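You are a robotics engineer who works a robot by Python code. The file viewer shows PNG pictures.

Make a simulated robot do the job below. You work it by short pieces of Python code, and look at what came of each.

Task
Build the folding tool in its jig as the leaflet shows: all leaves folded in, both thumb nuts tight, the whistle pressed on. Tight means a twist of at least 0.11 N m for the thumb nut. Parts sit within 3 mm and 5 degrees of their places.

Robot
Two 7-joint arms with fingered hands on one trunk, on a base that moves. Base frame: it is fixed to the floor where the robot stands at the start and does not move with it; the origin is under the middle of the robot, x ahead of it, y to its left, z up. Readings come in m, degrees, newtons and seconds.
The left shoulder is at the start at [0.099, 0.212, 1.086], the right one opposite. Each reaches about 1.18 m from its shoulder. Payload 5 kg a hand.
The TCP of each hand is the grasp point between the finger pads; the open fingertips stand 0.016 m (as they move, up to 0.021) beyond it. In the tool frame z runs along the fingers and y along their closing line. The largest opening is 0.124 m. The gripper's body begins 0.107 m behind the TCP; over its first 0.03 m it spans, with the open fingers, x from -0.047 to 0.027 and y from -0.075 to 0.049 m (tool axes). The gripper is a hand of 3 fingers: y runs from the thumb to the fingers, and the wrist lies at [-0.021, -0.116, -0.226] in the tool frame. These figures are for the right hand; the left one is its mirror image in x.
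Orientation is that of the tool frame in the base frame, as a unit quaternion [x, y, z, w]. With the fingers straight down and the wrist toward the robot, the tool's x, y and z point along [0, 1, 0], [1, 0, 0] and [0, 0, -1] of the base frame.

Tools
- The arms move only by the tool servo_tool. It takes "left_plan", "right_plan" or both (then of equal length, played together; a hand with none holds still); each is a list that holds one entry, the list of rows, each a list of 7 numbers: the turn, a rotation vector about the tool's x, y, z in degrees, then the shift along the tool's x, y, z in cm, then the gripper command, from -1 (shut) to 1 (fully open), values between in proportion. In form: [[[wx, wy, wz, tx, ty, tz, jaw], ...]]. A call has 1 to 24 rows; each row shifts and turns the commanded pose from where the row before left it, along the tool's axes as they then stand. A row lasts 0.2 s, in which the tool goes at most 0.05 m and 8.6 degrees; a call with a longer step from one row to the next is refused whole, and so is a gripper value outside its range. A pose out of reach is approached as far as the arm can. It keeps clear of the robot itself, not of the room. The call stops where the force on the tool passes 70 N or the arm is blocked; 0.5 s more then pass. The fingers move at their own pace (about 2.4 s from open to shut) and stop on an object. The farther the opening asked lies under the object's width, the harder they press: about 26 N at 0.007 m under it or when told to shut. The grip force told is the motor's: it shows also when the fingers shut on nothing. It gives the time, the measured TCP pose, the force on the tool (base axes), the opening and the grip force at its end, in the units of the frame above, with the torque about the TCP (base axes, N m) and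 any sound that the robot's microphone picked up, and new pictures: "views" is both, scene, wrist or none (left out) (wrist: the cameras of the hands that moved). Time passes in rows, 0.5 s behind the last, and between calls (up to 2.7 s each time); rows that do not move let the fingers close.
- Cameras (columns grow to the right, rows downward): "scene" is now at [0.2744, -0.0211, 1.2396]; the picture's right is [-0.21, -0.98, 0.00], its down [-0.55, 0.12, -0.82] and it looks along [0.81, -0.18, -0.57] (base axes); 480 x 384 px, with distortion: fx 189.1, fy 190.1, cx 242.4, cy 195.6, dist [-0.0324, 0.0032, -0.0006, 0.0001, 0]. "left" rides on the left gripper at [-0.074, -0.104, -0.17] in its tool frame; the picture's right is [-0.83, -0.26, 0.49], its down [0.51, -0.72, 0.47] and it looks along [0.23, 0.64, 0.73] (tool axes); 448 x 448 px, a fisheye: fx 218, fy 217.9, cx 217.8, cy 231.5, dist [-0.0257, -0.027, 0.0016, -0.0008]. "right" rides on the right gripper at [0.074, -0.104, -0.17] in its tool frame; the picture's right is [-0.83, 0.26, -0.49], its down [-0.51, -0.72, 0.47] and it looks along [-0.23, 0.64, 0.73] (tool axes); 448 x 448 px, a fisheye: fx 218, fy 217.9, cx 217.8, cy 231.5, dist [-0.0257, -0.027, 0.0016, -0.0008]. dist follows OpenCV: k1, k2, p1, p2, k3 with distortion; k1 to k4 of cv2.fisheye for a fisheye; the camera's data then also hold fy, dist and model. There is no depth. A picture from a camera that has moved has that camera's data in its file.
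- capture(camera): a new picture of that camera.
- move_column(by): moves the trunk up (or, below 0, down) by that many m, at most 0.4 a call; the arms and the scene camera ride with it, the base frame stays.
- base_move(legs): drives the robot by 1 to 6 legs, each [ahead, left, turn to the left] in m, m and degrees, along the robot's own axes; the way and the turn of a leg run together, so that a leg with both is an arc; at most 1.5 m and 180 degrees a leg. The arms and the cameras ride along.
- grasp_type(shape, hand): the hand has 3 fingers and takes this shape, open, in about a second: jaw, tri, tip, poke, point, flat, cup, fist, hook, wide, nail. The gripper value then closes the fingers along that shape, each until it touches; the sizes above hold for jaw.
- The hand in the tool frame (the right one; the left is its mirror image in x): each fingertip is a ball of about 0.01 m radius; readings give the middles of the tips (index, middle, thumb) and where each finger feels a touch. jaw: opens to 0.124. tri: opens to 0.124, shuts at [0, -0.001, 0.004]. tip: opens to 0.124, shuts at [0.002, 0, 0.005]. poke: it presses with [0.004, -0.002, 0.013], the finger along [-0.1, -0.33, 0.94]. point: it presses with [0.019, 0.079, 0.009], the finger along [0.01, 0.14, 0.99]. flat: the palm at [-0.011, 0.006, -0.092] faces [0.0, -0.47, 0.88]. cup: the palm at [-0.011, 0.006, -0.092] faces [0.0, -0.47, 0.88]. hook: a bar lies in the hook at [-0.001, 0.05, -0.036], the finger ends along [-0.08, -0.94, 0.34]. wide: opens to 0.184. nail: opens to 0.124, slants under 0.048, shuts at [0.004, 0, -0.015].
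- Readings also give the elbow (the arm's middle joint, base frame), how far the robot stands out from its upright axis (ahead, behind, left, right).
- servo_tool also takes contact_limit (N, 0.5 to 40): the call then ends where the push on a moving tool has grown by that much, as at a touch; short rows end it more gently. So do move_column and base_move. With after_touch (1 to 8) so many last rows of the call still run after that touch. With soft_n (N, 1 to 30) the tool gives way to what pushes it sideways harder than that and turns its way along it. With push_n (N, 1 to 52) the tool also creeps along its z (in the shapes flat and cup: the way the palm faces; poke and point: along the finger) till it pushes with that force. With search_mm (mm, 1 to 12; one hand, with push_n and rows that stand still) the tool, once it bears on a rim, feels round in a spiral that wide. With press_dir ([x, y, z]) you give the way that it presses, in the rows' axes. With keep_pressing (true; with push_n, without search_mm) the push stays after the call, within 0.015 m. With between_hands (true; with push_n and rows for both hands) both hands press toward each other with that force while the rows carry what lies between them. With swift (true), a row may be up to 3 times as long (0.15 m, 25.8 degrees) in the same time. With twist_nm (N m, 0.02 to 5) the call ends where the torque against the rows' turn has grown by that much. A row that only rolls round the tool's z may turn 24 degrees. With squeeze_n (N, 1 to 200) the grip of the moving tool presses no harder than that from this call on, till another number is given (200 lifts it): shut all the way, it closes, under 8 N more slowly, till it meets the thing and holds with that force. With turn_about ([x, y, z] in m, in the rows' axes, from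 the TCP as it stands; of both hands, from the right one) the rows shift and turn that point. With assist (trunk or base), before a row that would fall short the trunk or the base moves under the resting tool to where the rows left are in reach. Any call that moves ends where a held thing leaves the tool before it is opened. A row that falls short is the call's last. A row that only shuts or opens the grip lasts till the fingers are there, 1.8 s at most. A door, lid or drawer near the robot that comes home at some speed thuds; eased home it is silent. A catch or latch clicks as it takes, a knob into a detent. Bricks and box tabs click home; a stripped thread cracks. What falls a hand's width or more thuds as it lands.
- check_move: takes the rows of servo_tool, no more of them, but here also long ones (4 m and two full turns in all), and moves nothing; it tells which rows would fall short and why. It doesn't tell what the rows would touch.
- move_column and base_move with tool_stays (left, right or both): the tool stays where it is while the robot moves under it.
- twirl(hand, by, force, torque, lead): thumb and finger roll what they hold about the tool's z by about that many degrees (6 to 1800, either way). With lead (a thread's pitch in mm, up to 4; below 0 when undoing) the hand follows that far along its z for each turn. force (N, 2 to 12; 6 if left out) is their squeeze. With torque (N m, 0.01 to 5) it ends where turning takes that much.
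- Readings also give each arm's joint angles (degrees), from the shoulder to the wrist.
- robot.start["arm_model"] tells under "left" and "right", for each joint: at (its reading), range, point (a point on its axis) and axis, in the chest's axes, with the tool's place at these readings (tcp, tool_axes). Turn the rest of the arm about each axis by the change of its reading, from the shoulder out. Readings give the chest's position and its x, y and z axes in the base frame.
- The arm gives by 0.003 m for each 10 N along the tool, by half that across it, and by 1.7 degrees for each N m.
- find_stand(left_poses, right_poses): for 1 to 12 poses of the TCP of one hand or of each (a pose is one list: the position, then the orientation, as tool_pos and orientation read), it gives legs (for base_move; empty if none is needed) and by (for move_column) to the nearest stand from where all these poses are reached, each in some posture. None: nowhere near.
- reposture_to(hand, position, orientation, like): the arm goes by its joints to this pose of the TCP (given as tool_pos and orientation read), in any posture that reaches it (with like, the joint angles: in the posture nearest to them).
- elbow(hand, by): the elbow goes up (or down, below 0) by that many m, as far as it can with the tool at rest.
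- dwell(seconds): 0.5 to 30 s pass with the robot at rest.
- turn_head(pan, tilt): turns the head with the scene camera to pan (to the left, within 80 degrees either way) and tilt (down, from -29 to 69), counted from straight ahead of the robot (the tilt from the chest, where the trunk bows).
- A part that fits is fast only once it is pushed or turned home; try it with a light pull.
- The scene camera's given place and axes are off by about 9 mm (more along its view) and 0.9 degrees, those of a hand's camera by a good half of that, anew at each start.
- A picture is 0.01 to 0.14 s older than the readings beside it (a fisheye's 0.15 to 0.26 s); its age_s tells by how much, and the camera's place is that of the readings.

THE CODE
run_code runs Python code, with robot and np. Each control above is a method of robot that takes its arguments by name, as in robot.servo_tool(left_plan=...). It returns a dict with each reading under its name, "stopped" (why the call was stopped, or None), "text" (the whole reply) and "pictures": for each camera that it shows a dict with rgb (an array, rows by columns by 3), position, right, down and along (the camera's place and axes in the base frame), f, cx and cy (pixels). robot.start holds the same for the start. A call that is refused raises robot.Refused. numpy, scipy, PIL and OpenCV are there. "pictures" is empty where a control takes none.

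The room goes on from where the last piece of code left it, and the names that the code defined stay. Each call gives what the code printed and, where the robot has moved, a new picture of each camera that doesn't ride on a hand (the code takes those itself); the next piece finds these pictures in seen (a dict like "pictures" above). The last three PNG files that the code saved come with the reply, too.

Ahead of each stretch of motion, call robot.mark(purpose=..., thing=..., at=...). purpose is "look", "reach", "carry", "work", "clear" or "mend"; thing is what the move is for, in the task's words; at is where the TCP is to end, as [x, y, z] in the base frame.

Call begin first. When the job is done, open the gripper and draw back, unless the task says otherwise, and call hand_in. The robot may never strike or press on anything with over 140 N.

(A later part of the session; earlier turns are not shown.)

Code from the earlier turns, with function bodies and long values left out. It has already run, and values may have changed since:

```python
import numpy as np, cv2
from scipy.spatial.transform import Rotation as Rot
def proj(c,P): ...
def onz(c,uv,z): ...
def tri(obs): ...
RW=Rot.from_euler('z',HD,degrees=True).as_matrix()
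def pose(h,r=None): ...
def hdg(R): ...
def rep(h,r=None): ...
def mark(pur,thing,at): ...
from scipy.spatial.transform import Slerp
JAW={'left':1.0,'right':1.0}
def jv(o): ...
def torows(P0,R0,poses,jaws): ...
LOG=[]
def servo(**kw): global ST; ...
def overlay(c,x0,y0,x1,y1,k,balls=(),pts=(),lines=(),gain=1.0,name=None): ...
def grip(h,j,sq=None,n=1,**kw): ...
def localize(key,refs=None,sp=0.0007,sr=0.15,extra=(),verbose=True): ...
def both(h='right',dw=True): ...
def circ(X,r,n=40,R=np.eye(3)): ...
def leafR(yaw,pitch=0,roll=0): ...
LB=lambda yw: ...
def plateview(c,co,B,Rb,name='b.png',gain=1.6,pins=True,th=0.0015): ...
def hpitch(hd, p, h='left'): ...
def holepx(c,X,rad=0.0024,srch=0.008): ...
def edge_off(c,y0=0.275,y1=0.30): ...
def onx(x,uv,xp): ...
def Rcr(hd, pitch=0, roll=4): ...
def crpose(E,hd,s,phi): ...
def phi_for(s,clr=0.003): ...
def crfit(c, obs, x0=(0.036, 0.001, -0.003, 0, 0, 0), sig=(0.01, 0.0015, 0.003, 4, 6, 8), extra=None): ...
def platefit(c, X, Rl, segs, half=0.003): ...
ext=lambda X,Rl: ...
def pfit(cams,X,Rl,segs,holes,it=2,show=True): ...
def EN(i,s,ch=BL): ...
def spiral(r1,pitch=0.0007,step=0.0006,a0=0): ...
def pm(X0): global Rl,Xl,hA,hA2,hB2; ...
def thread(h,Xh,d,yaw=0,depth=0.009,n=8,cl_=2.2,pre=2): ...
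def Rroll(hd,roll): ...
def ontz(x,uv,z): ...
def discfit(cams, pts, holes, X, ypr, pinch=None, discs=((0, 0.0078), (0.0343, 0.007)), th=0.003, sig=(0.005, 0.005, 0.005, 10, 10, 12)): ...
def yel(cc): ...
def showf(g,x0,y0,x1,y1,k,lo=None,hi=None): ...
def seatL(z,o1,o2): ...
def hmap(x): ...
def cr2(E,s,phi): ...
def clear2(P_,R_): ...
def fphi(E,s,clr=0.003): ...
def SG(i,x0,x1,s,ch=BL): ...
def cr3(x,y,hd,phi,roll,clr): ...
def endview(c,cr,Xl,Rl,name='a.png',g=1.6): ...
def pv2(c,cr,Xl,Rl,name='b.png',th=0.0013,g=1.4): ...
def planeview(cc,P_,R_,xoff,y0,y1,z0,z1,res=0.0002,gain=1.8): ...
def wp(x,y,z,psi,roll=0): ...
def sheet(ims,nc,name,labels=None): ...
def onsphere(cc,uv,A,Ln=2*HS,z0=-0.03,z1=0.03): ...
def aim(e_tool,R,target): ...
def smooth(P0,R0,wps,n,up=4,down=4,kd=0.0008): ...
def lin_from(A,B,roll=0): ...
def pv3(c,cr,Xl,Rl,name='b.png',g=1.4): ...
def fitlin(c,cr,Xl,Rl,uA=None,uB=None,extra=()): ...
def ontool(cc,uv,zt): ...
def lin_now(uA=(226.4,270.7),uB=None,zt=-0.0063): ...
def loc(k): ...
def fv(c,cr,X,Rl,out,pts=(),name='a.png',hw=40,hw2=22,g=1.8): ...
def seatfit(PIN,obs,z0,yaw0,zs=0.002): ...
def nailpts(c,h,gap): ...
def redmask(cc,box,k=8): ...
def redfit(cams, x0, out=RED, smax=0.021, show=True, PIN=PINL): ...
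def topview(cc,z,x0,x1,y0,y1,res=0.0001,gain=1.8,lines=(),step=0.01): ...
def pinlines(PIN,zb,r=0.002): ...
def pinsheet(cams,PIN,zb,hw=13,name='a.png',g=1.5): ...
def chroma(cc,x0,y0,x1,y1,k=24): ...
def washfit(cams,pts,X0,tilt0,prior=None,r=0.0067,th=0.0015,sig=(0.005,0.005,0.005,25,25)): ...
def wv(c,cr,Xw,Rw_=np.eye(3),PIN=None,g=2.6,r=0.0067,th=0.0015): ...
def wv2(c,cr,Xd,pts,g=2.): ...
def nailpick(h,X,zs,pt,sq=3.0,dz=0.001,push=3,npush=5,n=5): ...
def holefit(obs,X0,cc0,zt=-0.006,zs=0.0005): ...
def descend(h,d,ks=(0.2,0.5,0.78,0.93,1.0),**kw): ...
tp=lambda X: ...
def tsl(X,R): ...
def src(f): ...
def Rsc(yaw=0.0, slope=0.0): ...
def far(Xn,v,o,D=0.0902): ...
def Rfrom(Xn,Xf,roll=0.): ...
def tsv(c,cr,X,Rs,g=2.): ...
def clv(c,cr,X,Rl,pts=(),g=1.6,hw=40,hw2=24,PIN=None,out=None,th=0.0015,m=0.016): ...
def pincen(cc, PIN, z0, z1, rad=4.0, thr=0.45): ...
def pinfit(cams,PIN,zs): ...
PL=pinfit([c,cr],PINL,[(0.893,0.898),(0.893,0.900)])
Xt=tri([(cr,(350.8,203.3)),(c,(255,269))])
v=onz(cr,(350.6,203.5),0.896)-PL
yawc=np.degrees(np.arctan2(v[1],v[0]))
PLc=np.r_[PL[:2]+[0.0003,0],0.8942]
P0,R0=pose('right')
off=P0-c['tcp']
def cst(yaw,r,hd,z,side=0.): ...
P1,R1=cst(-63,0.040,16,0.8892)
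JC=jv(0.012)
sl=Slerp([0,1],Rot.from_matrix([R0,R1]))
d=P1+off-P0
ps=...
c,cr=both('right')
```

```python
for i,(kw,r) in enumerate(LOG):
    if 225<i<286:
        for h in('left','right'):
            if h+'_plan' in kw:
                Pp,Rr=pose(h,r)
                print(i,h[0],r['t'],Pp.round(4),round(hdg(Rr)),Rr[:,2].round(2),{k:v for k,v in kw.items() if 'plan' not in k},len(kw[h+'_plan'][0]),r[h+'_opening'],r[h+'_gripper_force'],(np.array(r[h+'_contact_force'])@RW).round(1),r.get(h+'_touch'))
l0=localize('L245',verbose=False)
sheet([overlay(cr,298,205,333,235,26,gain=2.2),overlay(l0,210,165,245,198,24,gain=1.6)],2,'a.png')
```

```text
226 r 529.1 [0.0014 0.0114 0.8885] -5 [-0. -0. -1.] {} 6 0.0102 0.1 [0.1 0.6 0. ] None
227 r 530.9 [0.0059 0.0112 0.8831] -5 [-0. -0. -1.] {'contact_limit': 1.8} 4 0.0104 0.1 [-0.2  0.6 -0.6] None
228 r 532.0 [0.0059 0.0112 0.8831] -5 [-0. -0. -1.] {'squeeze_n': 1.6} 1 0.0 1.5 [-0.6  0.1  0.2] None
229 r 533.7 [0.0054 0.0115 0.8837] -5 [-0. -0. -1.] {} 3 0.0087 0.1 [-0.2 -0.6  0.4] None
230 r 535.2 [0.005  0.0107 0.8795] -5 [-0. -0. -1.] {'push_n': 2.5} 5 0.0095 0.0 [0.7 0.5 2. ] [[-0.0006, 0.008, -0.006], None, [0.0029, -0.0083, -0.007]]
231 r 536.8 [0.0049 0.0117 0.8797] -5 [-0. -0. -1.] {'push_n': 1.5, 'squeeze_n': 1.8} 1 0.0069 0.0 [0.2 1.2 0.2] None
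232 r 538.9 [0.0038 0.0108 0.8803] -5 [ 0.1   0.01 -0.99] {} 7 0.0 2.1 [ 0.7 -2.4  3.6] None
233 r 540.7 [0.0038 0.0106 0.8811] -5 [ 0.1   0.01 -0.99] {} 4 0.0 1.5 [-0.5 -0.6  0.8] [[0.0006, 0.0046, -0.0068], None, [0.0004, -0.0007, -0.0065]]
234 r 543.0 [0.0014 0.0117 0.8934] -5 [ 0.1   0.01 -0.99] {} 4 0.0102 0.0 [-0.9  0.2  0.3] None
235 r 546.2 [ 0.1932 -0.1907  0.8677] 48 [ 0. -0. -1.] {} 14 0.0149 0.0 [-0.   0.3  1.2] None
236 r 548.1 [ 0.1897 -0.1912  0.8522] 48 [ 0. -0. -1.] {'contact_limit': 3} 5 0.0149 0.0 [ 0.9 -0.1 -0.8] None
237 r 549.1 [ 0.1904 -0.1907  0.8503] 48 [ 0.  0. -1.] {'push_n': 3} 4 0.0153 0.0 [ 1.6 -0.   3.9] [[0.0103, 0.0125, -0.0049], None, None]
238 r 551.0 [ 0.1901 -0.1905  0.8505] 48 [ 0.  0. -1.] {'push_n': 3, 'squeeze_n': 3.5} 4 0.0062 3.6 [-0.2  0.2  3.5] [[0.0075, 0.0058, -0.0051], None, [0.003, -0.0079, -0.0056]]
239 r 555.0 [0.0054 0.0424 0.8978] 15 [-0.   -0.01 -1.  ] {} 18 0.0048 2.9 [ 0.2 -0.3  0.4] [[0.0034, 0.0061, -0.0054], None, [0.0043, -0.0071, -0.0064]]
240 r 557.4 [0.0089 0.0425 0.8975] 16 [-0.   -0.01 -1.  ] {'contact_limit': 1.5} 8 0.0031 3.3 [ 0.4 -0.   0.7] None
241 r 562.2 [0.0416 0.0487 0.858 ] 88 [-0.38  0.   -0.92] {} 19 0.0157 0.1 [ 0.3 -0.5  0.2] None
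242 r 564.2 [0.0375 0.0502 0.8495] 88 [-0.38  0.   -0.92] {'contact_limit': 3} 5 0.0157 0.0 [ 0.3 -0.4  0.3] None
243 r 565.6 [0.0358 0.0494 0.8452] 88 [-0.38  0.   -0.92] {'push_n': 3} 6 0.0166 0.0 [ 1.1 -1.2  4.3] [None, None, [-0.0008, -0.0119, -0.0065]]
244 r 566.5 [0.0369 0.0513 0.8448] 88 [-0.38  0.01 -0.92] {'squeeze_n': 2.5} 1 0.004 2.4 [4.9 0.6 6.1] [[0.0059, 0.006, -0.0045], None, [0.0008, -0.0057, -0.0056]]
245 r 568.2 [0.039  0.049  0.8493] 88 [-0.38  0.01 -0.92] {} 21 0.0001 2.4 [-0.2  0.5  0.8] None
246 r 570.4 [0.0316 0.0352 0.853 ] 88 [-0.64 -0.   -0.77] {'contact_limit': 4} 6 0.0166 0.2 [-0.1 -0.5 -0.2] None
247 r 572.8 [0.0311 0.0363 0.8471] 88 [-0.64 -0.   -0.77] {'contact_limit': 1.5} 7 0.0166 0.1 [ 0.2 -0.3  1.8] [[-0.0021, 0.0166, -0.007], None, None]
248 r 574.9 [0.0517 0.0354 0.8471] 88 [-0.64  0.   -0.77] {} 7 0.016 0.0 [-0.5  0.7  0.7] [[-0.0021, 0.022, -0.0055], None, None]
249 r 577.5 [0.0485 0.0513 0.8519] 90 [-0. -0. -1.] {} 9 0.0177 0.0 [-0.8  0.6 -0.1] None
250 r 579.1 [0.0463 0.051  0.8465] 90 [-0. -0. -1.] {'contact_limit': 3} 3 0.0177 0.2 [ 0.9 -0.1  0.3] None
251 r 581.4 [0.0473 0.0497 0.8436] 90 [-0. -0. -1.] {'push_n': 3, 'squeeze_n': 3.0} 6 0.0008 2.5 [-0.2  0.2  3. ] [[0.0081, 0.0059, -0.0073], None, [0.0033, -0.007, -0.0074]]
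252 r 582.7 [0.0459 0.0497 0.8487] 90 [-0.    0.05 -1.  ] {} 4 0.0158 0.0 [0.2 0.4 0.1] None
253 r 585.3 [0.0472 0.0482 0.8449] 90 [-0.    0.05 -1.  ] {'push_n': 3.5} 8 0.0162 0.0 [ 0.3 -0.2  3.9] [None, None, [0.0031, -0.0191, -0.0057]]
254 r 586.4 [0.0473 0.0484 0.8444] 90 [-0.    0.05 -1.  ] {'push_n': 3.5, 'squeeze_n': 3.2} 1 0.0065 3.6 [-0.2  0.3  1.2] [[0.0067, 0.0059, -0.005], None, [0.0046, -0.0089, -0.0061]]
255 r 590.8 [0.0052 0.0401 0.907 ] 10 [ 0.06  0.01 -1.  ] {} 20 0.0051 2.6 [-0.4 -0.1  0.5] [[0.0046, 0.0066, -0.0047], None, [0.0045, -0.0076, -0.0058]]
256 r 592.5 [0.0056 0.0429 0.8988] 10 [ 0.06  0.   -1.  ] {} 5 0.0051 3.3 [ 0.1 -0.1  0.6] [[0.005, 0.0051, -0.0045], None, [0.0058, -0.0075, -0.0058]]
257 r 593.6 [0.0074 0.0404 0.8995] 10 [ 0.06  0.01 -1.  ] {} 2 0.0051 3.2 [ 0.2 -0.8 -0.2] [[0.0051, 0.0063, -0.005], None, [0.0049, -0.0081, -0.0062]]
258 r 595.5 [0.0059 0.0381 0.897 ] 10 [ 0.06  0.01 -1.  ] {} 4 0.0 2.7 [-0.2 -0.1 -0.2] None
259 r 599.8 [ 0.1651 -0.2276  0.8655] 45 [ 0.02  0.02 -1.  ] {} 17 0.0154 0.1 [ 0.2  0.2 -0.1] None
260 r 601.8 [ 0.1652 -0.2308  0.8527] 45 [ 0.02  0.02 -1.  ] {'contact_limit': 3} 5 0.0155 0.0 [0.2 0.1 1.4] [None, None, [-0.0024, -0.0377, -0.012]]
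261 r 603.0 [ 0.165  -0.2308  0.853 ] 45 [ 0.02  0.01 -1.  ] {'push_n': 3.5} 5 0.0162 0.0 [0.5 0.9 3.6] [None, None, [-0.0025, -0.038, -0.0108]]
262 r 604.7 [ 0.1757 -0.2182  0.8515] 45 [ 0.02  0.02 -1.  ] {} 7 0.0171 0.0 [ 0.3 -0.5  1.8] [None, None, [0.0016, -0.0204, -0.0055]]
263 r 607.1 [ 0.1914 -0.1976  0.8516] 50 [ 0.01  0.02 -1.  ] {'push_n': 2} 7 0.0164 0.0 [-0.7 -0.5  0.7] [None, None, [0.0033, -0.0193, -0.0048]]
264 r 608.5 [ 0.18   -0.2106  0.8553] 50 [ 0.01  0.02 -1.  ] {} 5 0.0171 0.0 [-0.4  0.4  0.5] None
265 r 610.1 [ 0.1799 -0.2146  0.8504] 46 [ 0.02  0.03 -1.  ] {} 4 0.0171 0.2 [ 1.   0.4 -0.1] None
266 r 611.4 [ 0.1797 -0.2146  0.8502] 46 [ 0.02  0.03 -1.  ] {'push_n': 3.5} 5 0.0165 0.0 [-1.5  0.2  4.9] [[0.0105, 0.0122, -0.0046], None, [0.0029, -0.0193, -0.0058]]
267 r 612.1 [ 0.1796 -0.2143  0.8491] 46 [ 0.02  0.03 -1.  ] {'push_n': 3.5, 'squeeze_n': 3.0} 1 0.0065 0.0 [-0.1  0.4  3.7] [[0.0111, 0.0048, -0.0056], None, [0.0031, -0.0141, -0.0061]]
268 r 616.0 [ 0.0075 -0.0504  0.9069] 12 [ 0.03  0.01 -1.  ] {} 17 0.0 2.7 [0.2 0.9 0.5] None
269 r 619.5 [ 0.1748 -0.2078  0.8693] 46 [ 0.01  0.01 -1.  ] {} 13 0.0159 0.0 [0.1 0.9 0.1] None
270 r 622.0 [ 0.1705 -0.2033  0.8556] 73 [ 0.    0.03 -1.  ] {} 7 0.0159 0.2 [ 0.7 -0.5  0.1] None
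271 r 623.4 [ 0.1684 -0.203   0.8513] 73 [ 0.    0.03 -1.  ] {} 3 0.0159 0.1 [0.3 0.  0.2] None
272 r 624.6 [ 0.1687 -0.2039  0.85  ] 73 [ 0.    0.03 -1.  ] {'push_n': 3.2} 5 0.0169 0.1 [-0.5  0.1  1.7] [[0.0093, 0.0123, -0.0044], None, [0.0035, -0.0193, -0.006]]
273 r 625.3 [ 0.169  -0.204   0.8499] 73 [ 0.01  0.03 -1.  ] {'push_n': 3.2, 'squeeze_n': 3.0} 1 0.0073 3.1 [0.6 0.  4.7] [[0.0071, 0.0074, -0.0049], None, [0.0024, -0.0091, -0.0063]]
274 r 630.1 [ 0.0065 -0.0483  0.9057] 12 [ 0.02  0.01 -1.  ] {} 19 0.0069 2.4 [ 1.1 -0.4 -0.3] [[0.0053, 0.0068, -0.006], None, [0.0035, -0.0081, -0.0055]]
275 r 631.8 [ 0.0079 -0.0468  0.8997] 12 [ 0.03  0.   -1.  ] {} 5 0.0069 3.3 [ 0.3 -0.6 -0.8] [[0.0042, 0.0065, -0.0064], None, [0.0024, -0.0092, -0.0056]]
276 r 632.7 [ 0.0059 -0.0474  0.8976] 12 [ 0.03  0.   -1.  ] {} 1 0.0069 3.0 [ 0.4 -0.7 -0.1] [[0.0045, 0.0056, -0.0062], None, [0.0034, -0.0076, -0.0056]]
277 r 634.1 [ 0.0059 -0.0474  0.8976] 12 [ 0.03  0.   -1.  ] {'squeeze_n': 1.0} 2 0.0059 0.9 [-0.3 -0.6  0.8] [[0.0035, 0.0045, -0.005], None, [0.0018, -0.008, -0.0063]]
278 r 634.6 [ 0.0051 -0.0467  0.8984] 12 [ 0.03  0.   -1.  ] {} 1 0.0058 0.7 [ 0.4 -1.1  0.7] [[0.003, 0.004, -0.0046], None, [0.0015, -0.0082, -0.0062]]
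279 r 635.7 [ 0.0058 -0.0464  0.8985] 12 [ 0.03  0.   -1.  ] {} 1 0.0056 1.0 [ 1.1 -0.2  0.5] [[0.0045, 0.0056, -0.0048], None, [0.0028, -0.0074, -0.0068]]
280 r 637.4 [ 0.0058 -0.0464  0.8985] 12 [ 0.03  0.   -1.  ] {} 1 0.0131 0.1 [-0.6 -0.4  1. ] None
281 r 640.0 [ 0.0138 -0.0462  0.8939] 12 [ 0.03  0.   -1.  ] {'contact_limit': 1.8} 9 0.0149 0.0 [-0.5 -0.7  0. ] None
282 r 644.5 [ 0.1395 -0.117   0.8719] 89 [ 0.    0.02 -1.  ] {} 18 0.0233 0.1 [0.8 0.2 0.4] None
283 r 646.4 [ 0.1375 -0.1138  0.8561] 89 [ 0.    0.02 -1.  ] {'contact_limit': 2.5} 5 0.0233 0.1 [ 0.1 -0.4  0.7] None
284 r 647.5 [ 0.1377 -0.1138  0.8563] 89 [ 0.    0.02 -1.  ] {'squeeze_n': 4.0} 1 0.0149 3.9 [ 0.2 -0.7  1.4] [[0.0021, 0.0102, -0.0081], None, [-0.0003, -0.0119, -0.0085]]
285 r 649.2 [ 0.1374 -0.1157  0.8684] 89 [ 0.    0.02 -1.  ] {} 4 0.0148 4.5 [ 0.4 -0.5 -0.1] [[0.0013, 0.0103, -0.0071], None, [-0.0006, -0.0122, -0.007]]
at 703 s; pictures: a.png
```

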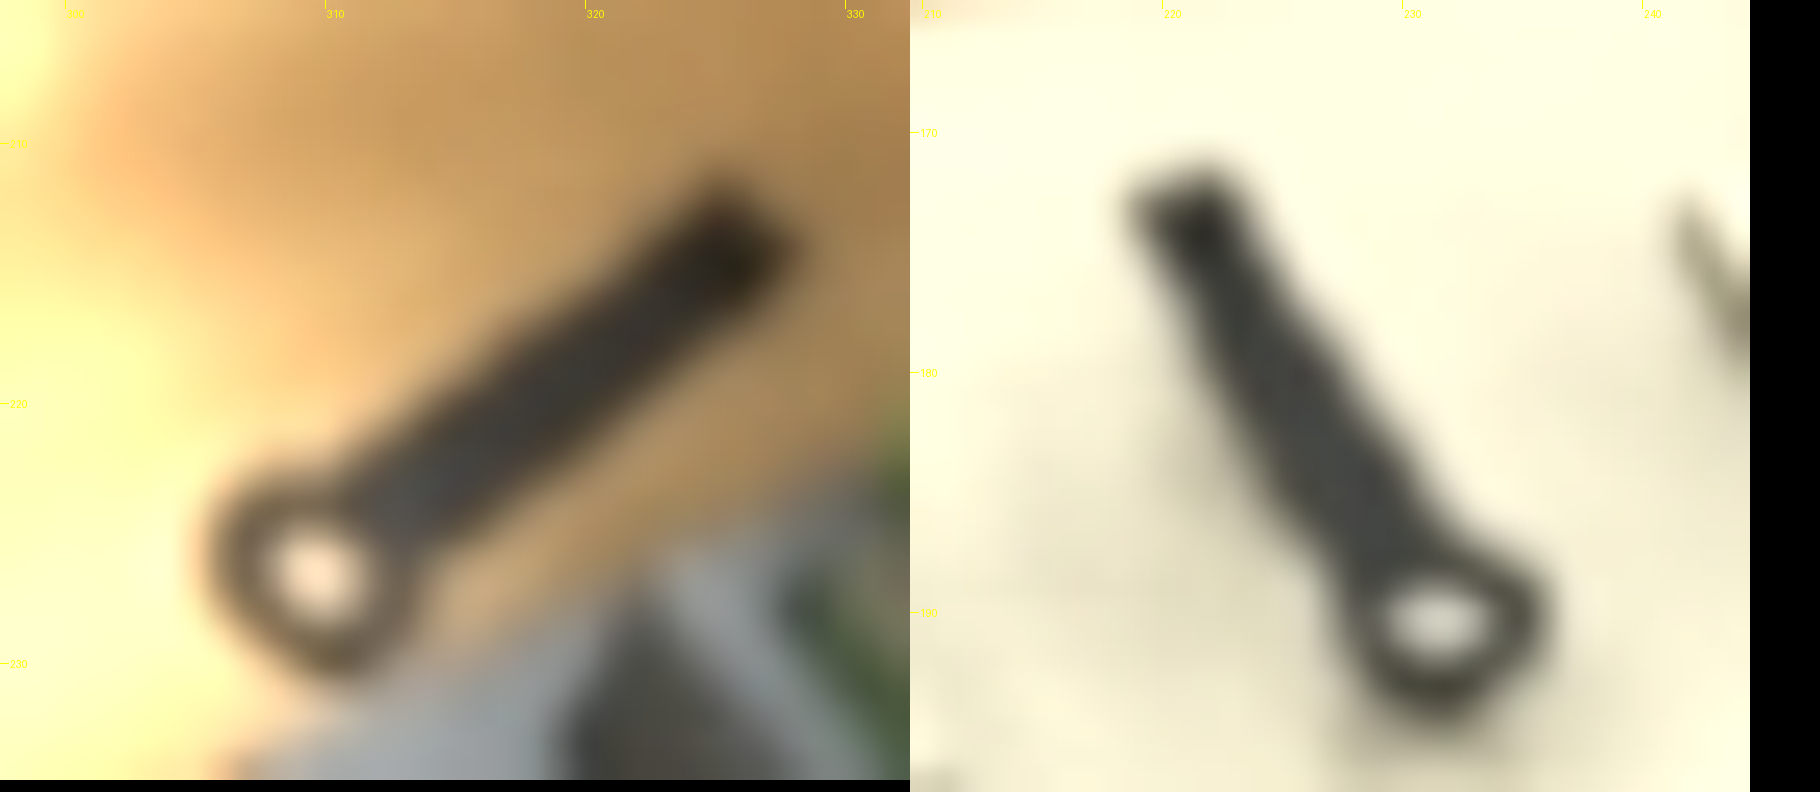

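```python
Xh,res=tri([(cr,(309.7,226.5)),(c,(176.0,246.3))]);print(Xh,res, onz(cr,(309.7,226.5),0.8505))
Xh=np.array([0.0393,0.0645,0.851])
TB2=np.array([0.003,-0.0177,-0.0057])
P0,R0=pose('right');R1=Rroll(92,2.0);P1=Xh+[0,0,0.010]-R1@TB2;print(P1)
sl=Slerp([0,1],Rot.from_matrix([R0,R1]))
wps=[(P0+[0.004,0.002,0.018],sl(0.06).as_matrix()),(np.array([0.044,0.05,0.915]),sl(0.75).as_matrix()),(P1+[0.003,-0.002,0.03],R1),(P1,R1)]
ps=smooth(P0,R0,wps,18,up=3,down=4,kd=0.0016)
rows=torows(P0,R0,ps,[JC]*len(ps));print(np.linalg.norm(np.array(rows)[:,:3],axis=1).max())
print(robot.check_move(right_plan=[rows])['text'][:200])
mark('mend','black clip',P1)
r=servo(right_plan=[rows],contact_limit=None) if False else servo(right_plan=[rows]);rep('right')
c,cr=both('right')
B=c['tcp']+c['Rt']@TB2;print(B)
u=proj(cr,Xh).astype(int);v=proj(c,Xh).astype(int)
bl=[(B+[0,0,0.0106],0.0106)]
sheet([overlay(cr,u[0]-30,u[1]-40,u[0]+40,u[1]+25,13,gain=1.8,balls=bl,lines=[circ(Xh,0.007),[B,B-[0,0,0.01]]]),overlay(c,v[0]-40,v[1]-40,v[0]+40,v[1]+45,10,gain=1.8,balls=bl,lines=[circ(Xh,0.007),[B,B-[0,0,0.01]]])],2,'a.png')
```

```text
[0.0385 0.0654 0.8526] [array([0. , 0.1]), array([ 0.1, -0.1])] [0.0396 0.0638 0.8505]
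[0.0417 0.0825 0.8559]
7.646456755763393
every row is in reach
right fingertips at the last pose, as now bent (base frame): [[0.7, 0.098, 0.869], [0.709, 0.071, 0.912], [0.691, 0.065, 0.871]]
right t 706.7 P [0.042  0.0818 0.8544] hd 91.8 z [-0.003  0.034 -0.999] F [-0.2  0.1 -0.1] M [ 0.015 -0.037  0.03 ] open 0.0132 g 0.0 q [94.6, 29.3, -76.4, 94.2, 91.2, -59.8, -35.2] stop None
touch None tips [[0.0048, 0.0173, -0.0142], [0.0014, -0.0173, -0.017]] open 0.0132 meanF [ 0.2 -0.2  0.3]
R259 leaf pts 6 rms 0.09 {'jsR': [0.1, -0.0], 'nutL': [-0.1, -0.0]} d [ 0.25  0.04 -0.14] [ 0.05 -0.    0.02] tcp [0.0421 0.0817 0.855 ]
L259 leaf pts 92 rms 0.09 {'jsL': [-0.2, -0.2], 'nutL': [0.1, -0.1]} d [ 1.02 -0.22 -0.14] [0.03 0.03 0.07] tcp [-0.0007  0.2332  0.914 ]
[0.0397 0.0637 0.86  ]
at 707 s; pictures: scene, a.png
```

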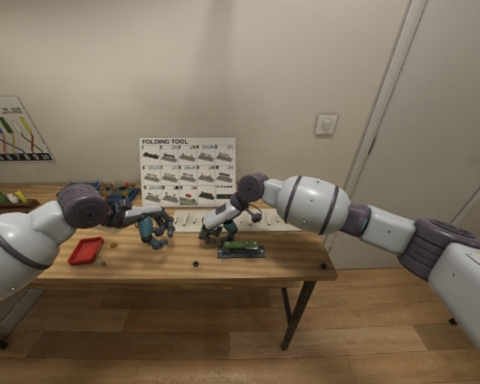

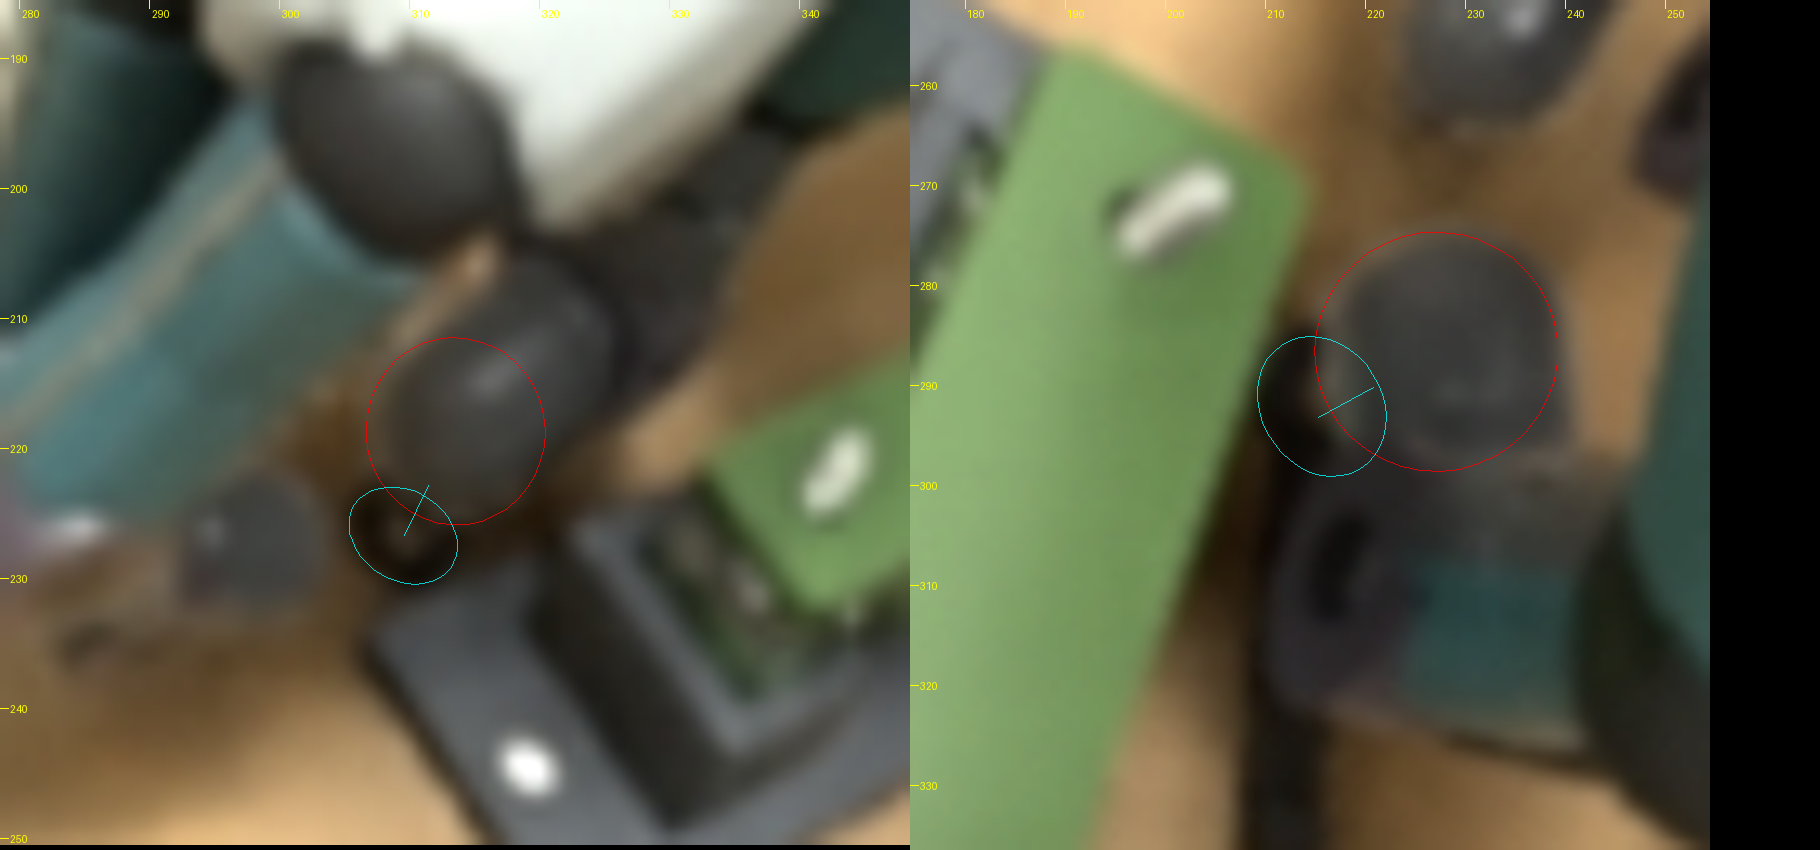

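```python
d=np.array([Xh[0]-B[0],Xh[1]+0.0003-B[1],0.8517-B[2]]);print(d*1000)
P0,R0=pose('right')
mark('mend','black clip',P0+d+[0.001,0.052,0])
r=descend('right',d,ks=(0.3,0.7,0.92,1.0),contact_limit=1.8)
r=grip('right',JC,n=3,push_n=2.0)
if r.get('right_touch') and r['right_touch'][2] is not None:
    P0,R0=pose('right');ks=np.cumsum([0.3,0.7,1,1,1,1,1,1,0.7,0.3]);ks/=ks[-1]
    ps=[(P0+np.array([0.001,0.052,0])*k,R0) for k in ks]
    r=servo(right_plan=[torows(P0,R0,ps,[JC]*len(ps))],push_n=2.0);rep('right')
c,cr=both('right')
B=c['tcp']+c['Rt']@TB2;print(B)
sheet([topview(c,0.851,0.0,0.08,0.05,0.15,res=0.00012,gain=2.0),topview(cr,0.851,0.0,0.08,0.05,0.15,res=0.00012,gain=2.0)],2,'a.png')
```

```text
[-0.3671  1.082  -8.3469]
right t 708.2 P [0.0419 0.0833 0.847 ] hd 91.8 z [-0.003  0.034 -0.999] F [-0.1 -0.2 -0.2] M [-0.013  0.006  0.02 ] open 0.0132 g 0.1 q [94.1, 29.1, -76.5, 93.8, 90.8, -59.4, -35.5] stop None
right t 709.0 P [0.0418 0.0834 0.8452] hd 91.8 z [-0.001  0.035 -0.999] F [ 0.4 -1.7  2.4] M [-0.024 -0.02  -0.06 ] open 0.0132 g 0.0 q [93.9, 29.0, -76.5, 93.7, 90.8, -59.3, -35.6] stop None
   tips [[0.0048, 0.0173, -0.0142], [-0.0122, -0.0042, -0.0569], [0.0014, -0.0173, -0.017]] ['right_touch: [-, -, [0.0004, -0.0169, -0.0065]]']
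right t 711.4 P [0.0429 0.1349 0.8475] hd 91.8 z [-0.003  0.034 -0.999] F [-1.1  0.8  0.2] M [ 0.009  0.004 -0.02 ] open 0.013 g 0.0 q [94.3, 23.6, -76.9, 90.8, 88.3, -59.2, -32.7] stop None
touch None tips [[0.0048, 0.0173, -0.0142], [0.003, -0.0165, -0.017]] open 0.013 meanF [ 0.1  0.  -0.2]
R260 leaf pts 8 rms 0.09 {'jsL': [0.3, -0.2], 'nutL': [-0.4, 0.1]} d [ 0.17  0.39 -0.64] [-0.02 -0.01 -0.05] tcp [0.0436 0.1354 0.8467]
L260 leaf pts 92 rms 0.09 {'jsL': [-0.3, -0.1], 'nutL': [0.1, -0.1]} d [ 1.03 -0.22 -0.13] [0.03 0.02 0.07] tcp [-0.0007  0.2332  0.914 ]
[0.0411 0.1174 0.8518]
at 712 s; pictures: scene, a.png
```

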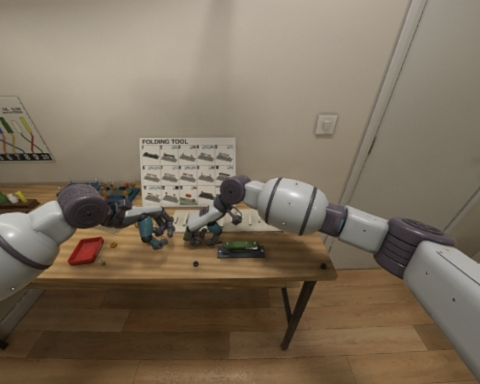

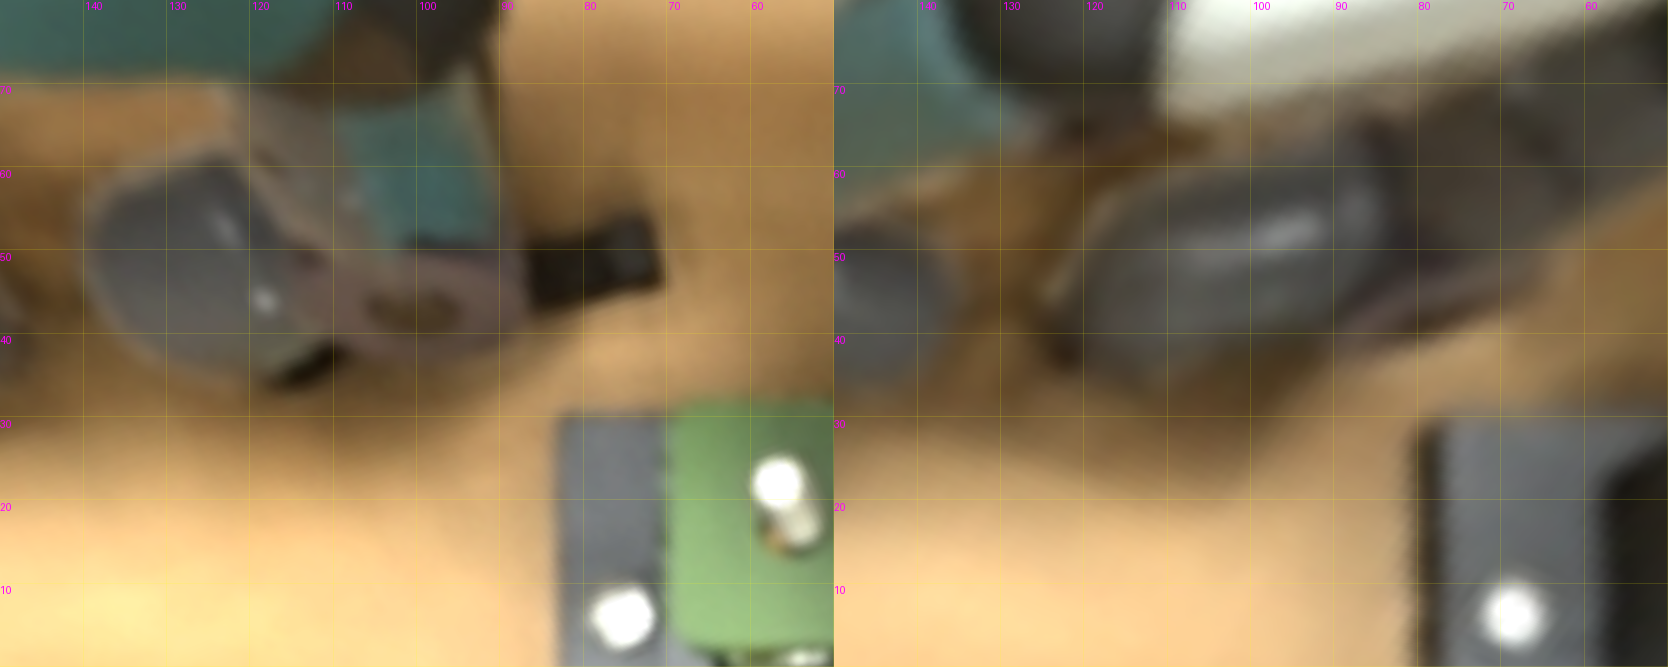

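```python
Xh=np.array([0.0403,0.1162,0.8505]);yawc=-78.5
P0,R0=pose('right');R1=Rroll(yawc+90,2.0);P1=Xh-R1@np.array([0.0125,-0.002,0]);P1[2]=0.8545;print(P1)
sl=Slerp([0,1],Rot.from_matrix([R0,R1]))
wps=[(P0+[0,0,0.014],sl(0.04).as_matrix()),(np.array([0.046,0.126,0.873]),sl(0.55).as_matrix()),(P1+[0,0.004,0.010],sl(0.97).as_matrix()),(P1,R1)]
ps=smooth(P0,R0,wps,16,up=3,down=3,kd=0.0016)
rows=torows(P0,R0,ps,[JC]*len(ps));print(np.linalg.norm(np.array(rows)[:,:3],axis=1).max())
mark('mend','black clip',P1)
r=servo(right_plan=[rows]);rep('right')
c,cr=both('right')
clv(c,cr,Xh,leafR(yawc),g=1.8,m=0.018,hw=34,hw2=24,pts=nailpts(c,'right',0.018))
```

```text
[0.0448 0.1043 0.8545]
7.651707990527995
right t 715.6 P [0.0435 0.1046 0.8541] hd 11.6 z [ 0.041  0.009 -0.999] F [-0.2  1.2 -0.3] M [-0.022  0.002  0.01 ] open 0.013 g 0.0 q [88.2, 23.4, -75.9, 109.9, 28.2, -84.9, 67.5] stop None
touch None tips [[0.0056, 0.0163, -0.0135], [0.003, -0.0165, -0.017]] open 0.013 meanF [-0.2 -0.2 -0.4]
R261 leaf pts 80 rms 0.1 {'nutL': [-0.0, -0.1]} d [1.37 0.51 0.35] [0.06 0.08 0.03] tcp [0.0449 0.1043 0.8535]
L261 leaf pts 92 rms 0.09 {'nutL': [-0.0, -0.3]} d [ 1.01 -0.07 -0.07] [0.03 0.06 0.05] tcp [-0.0008  0.2333  0.914 ]
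at 716 s; pictures: scene, a.png
```

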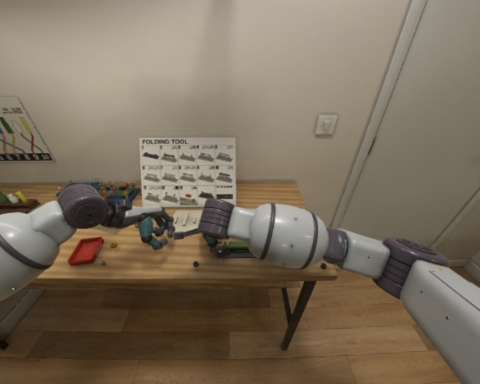

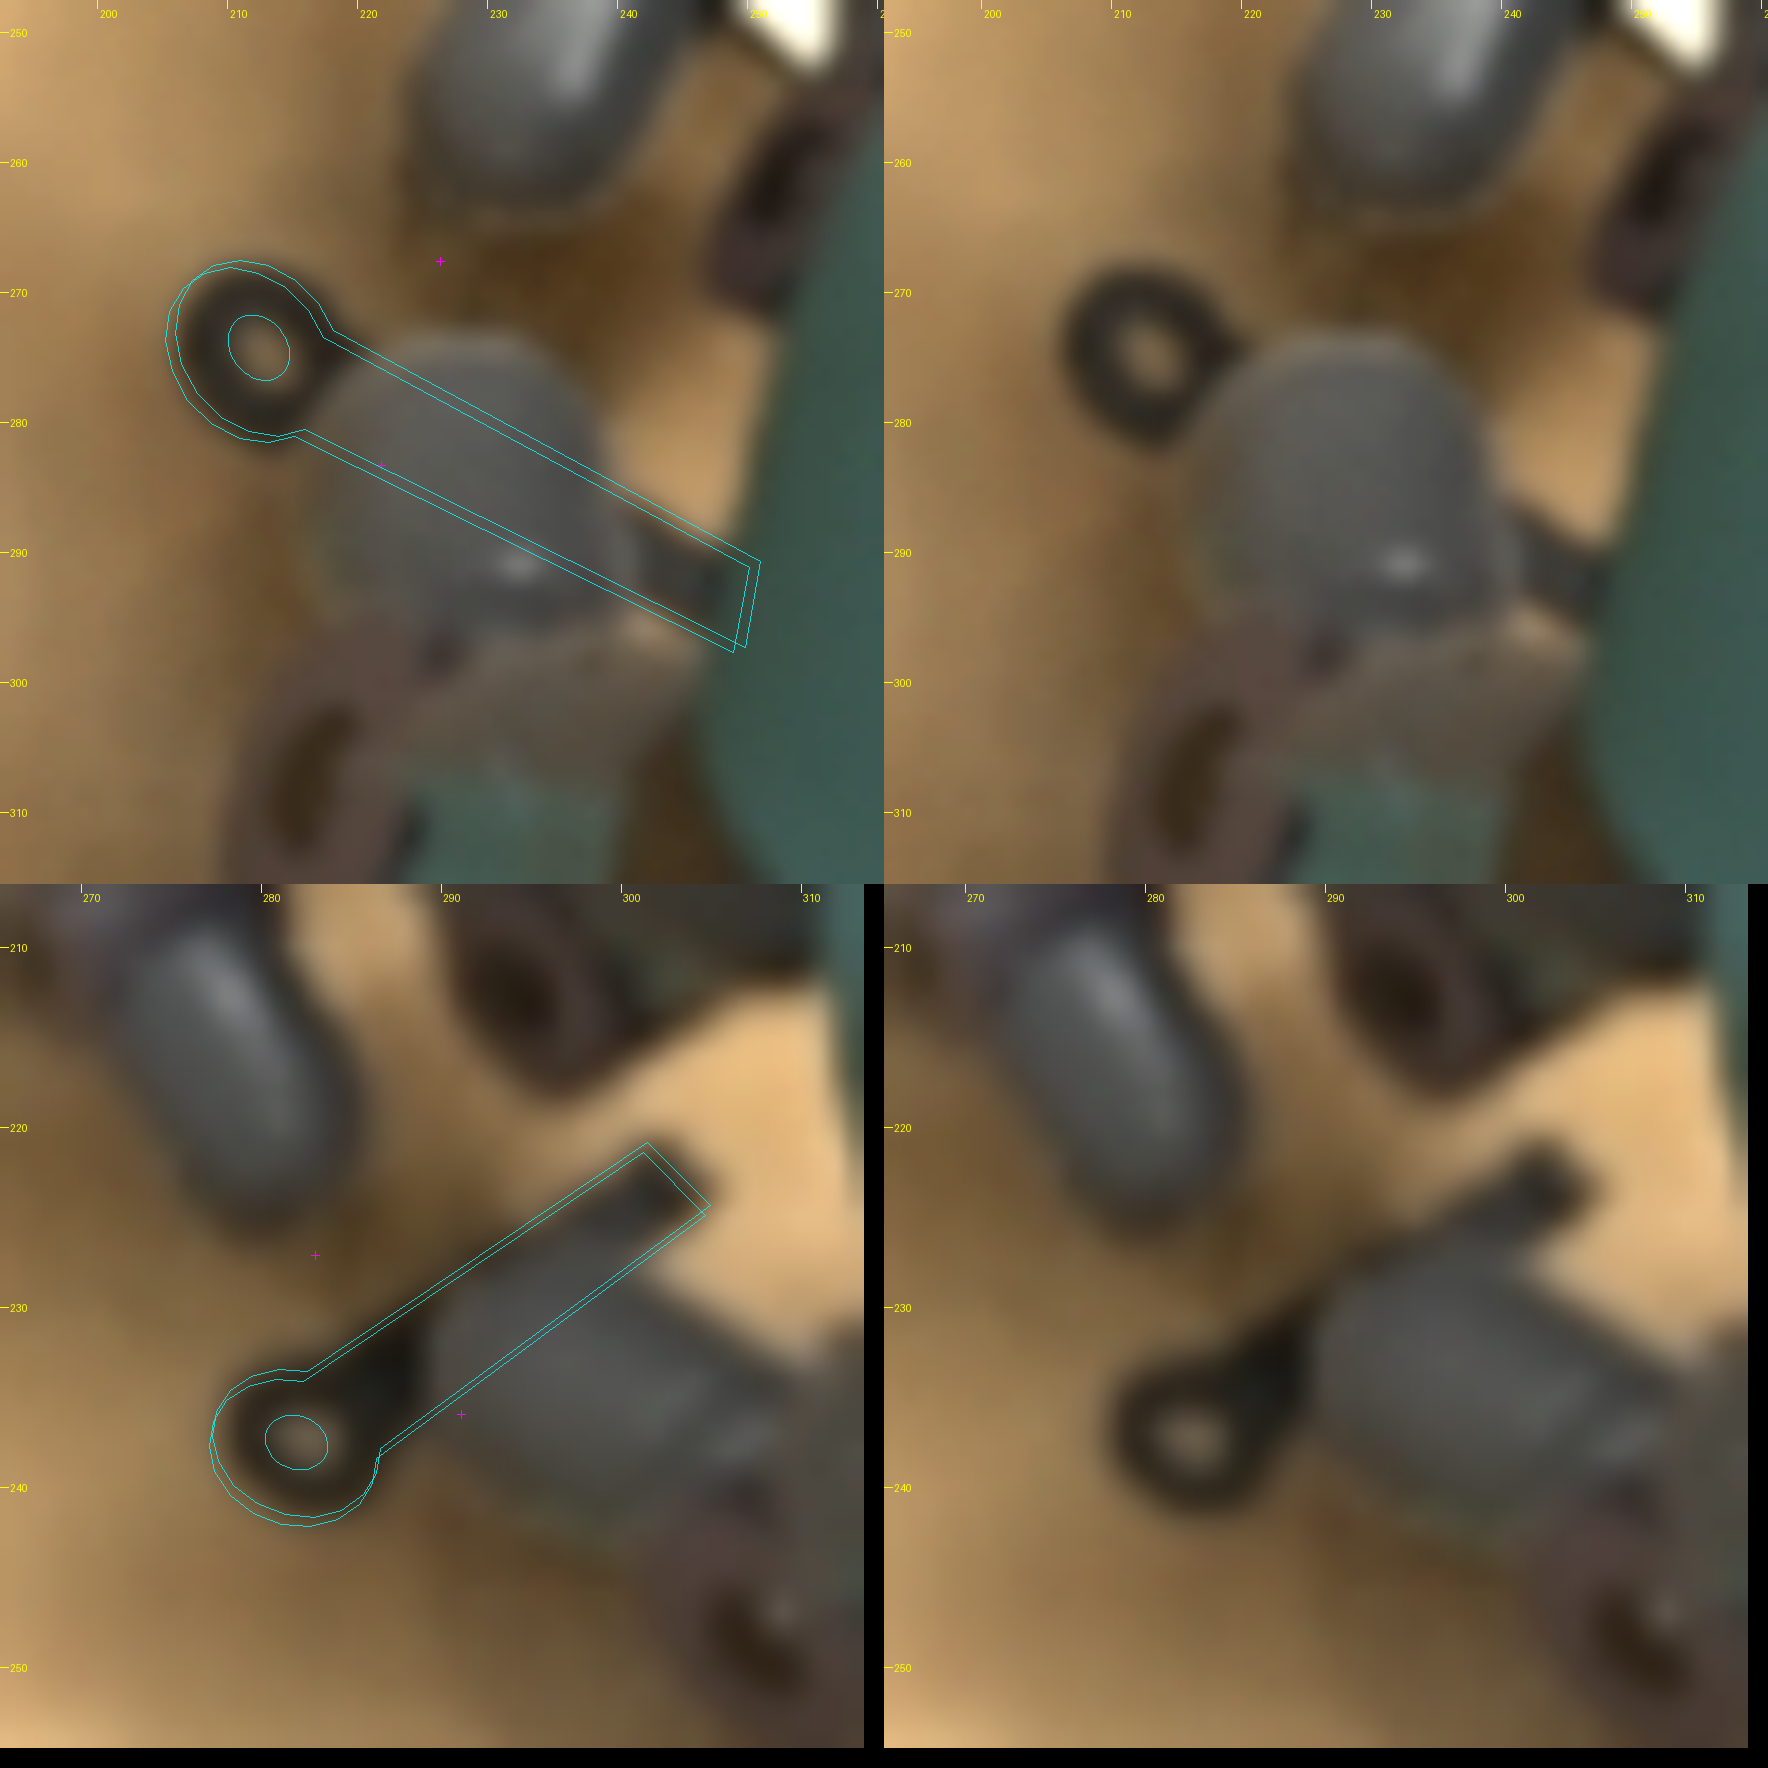

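```python
Xh,res=tri([(cr,(282.2,237.2)),(c,(212.8,274.9))]);print(Xh,res)
Xh=onz(c,(212.8,274.9),0.8505);print(Xh)
N=c['tcp']+c['Rt']@np.array([0.0118,-0.0018,-0.0055]);d=np.r_[Xh[:2]-N[:2],0.8452-c['tcp'][2]];print(d*1000)
mark('mend','black clip',pose('right')[0]+d)
r=descend('right',d,ks=(0.3,0.7,0.92,1.0),contact_limit=2.5)
r=grip('right',JC,n=5,push_n=3.2)
c,cr=both('right',dw=False)
print(((Xh-c['tcp'])@c['Rt']).round(4))
clv(c,cr,Xh,leafR(yawc),g=2.4,m=0.010,hw=28,hw2=20,pts=nailpts(c,'right',0.018))
```

```text
[0.0411 0.1151 0.8499] [array([-0. ,  0.1]), array([ 0.2, -0.1])]
[0.0405 0.1154 0.8505]
[-0.0512 -0.0746 -8.2882]
right t 717.2 P [0.0432 0.1042 0.8451] hd 11.6 z [ 0.041  0.009 -0.999] F [-0.   0.3  0.2] M [0.011 0.026 0.01 ] open 0.013 g 0.0 q [87.6, 23.4, -76.2, 109.6, 27.5, -84.3, 67.5] stop None
right t 718.4 P [0.0439 0.106  0.8458] hd 11.7 z [ 0.043  0.008 -0.999] F [-0.3 -0.3  3.6] M [ 0.    0.   -0.01] open 0.0119 g 0.0 q [87.5, 23.4, -76.2, 109.5, 27.4, -84.1, 67.5] stop None
   tips [[0.0056, 0.0163, -0.0135], [-0.0122, -0.0042, -0.0569], [0.0033, -0.0164, -0.0154]] ['right_touch: [[0.0111, 0.0105, -0.0051], -, [0.003, -0.0164, -0.0057]]']
touch [[0.0111, 0.0105, -0.0051], None, [0.003, -0.0164, -0.0057]] tips [[0.0056, 0.0163, -0.0135], [0.0033, -0.0164, -0.0154]] open 0.0119 meanF [ 0.4 -0.3  2.8]
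R262 leaf pts 80 rms 0.12 {} d [ 0.6  -0.5  -0.22] [0.14 0.19 0.08] tcp [0.0446 0.1042 0.8447]
L262 leaf pts 92 rms 0.09 {'nutL': [-0.0, -0.2]} d [ 1.05 -0.02 -0.04] [0.03 0.07 0.05] tcp [-0.0011  0.2333  0.9142]
[ 0.0117 -0.0015 -0.0058]
at 718 s; pictures: scene, a.png
```

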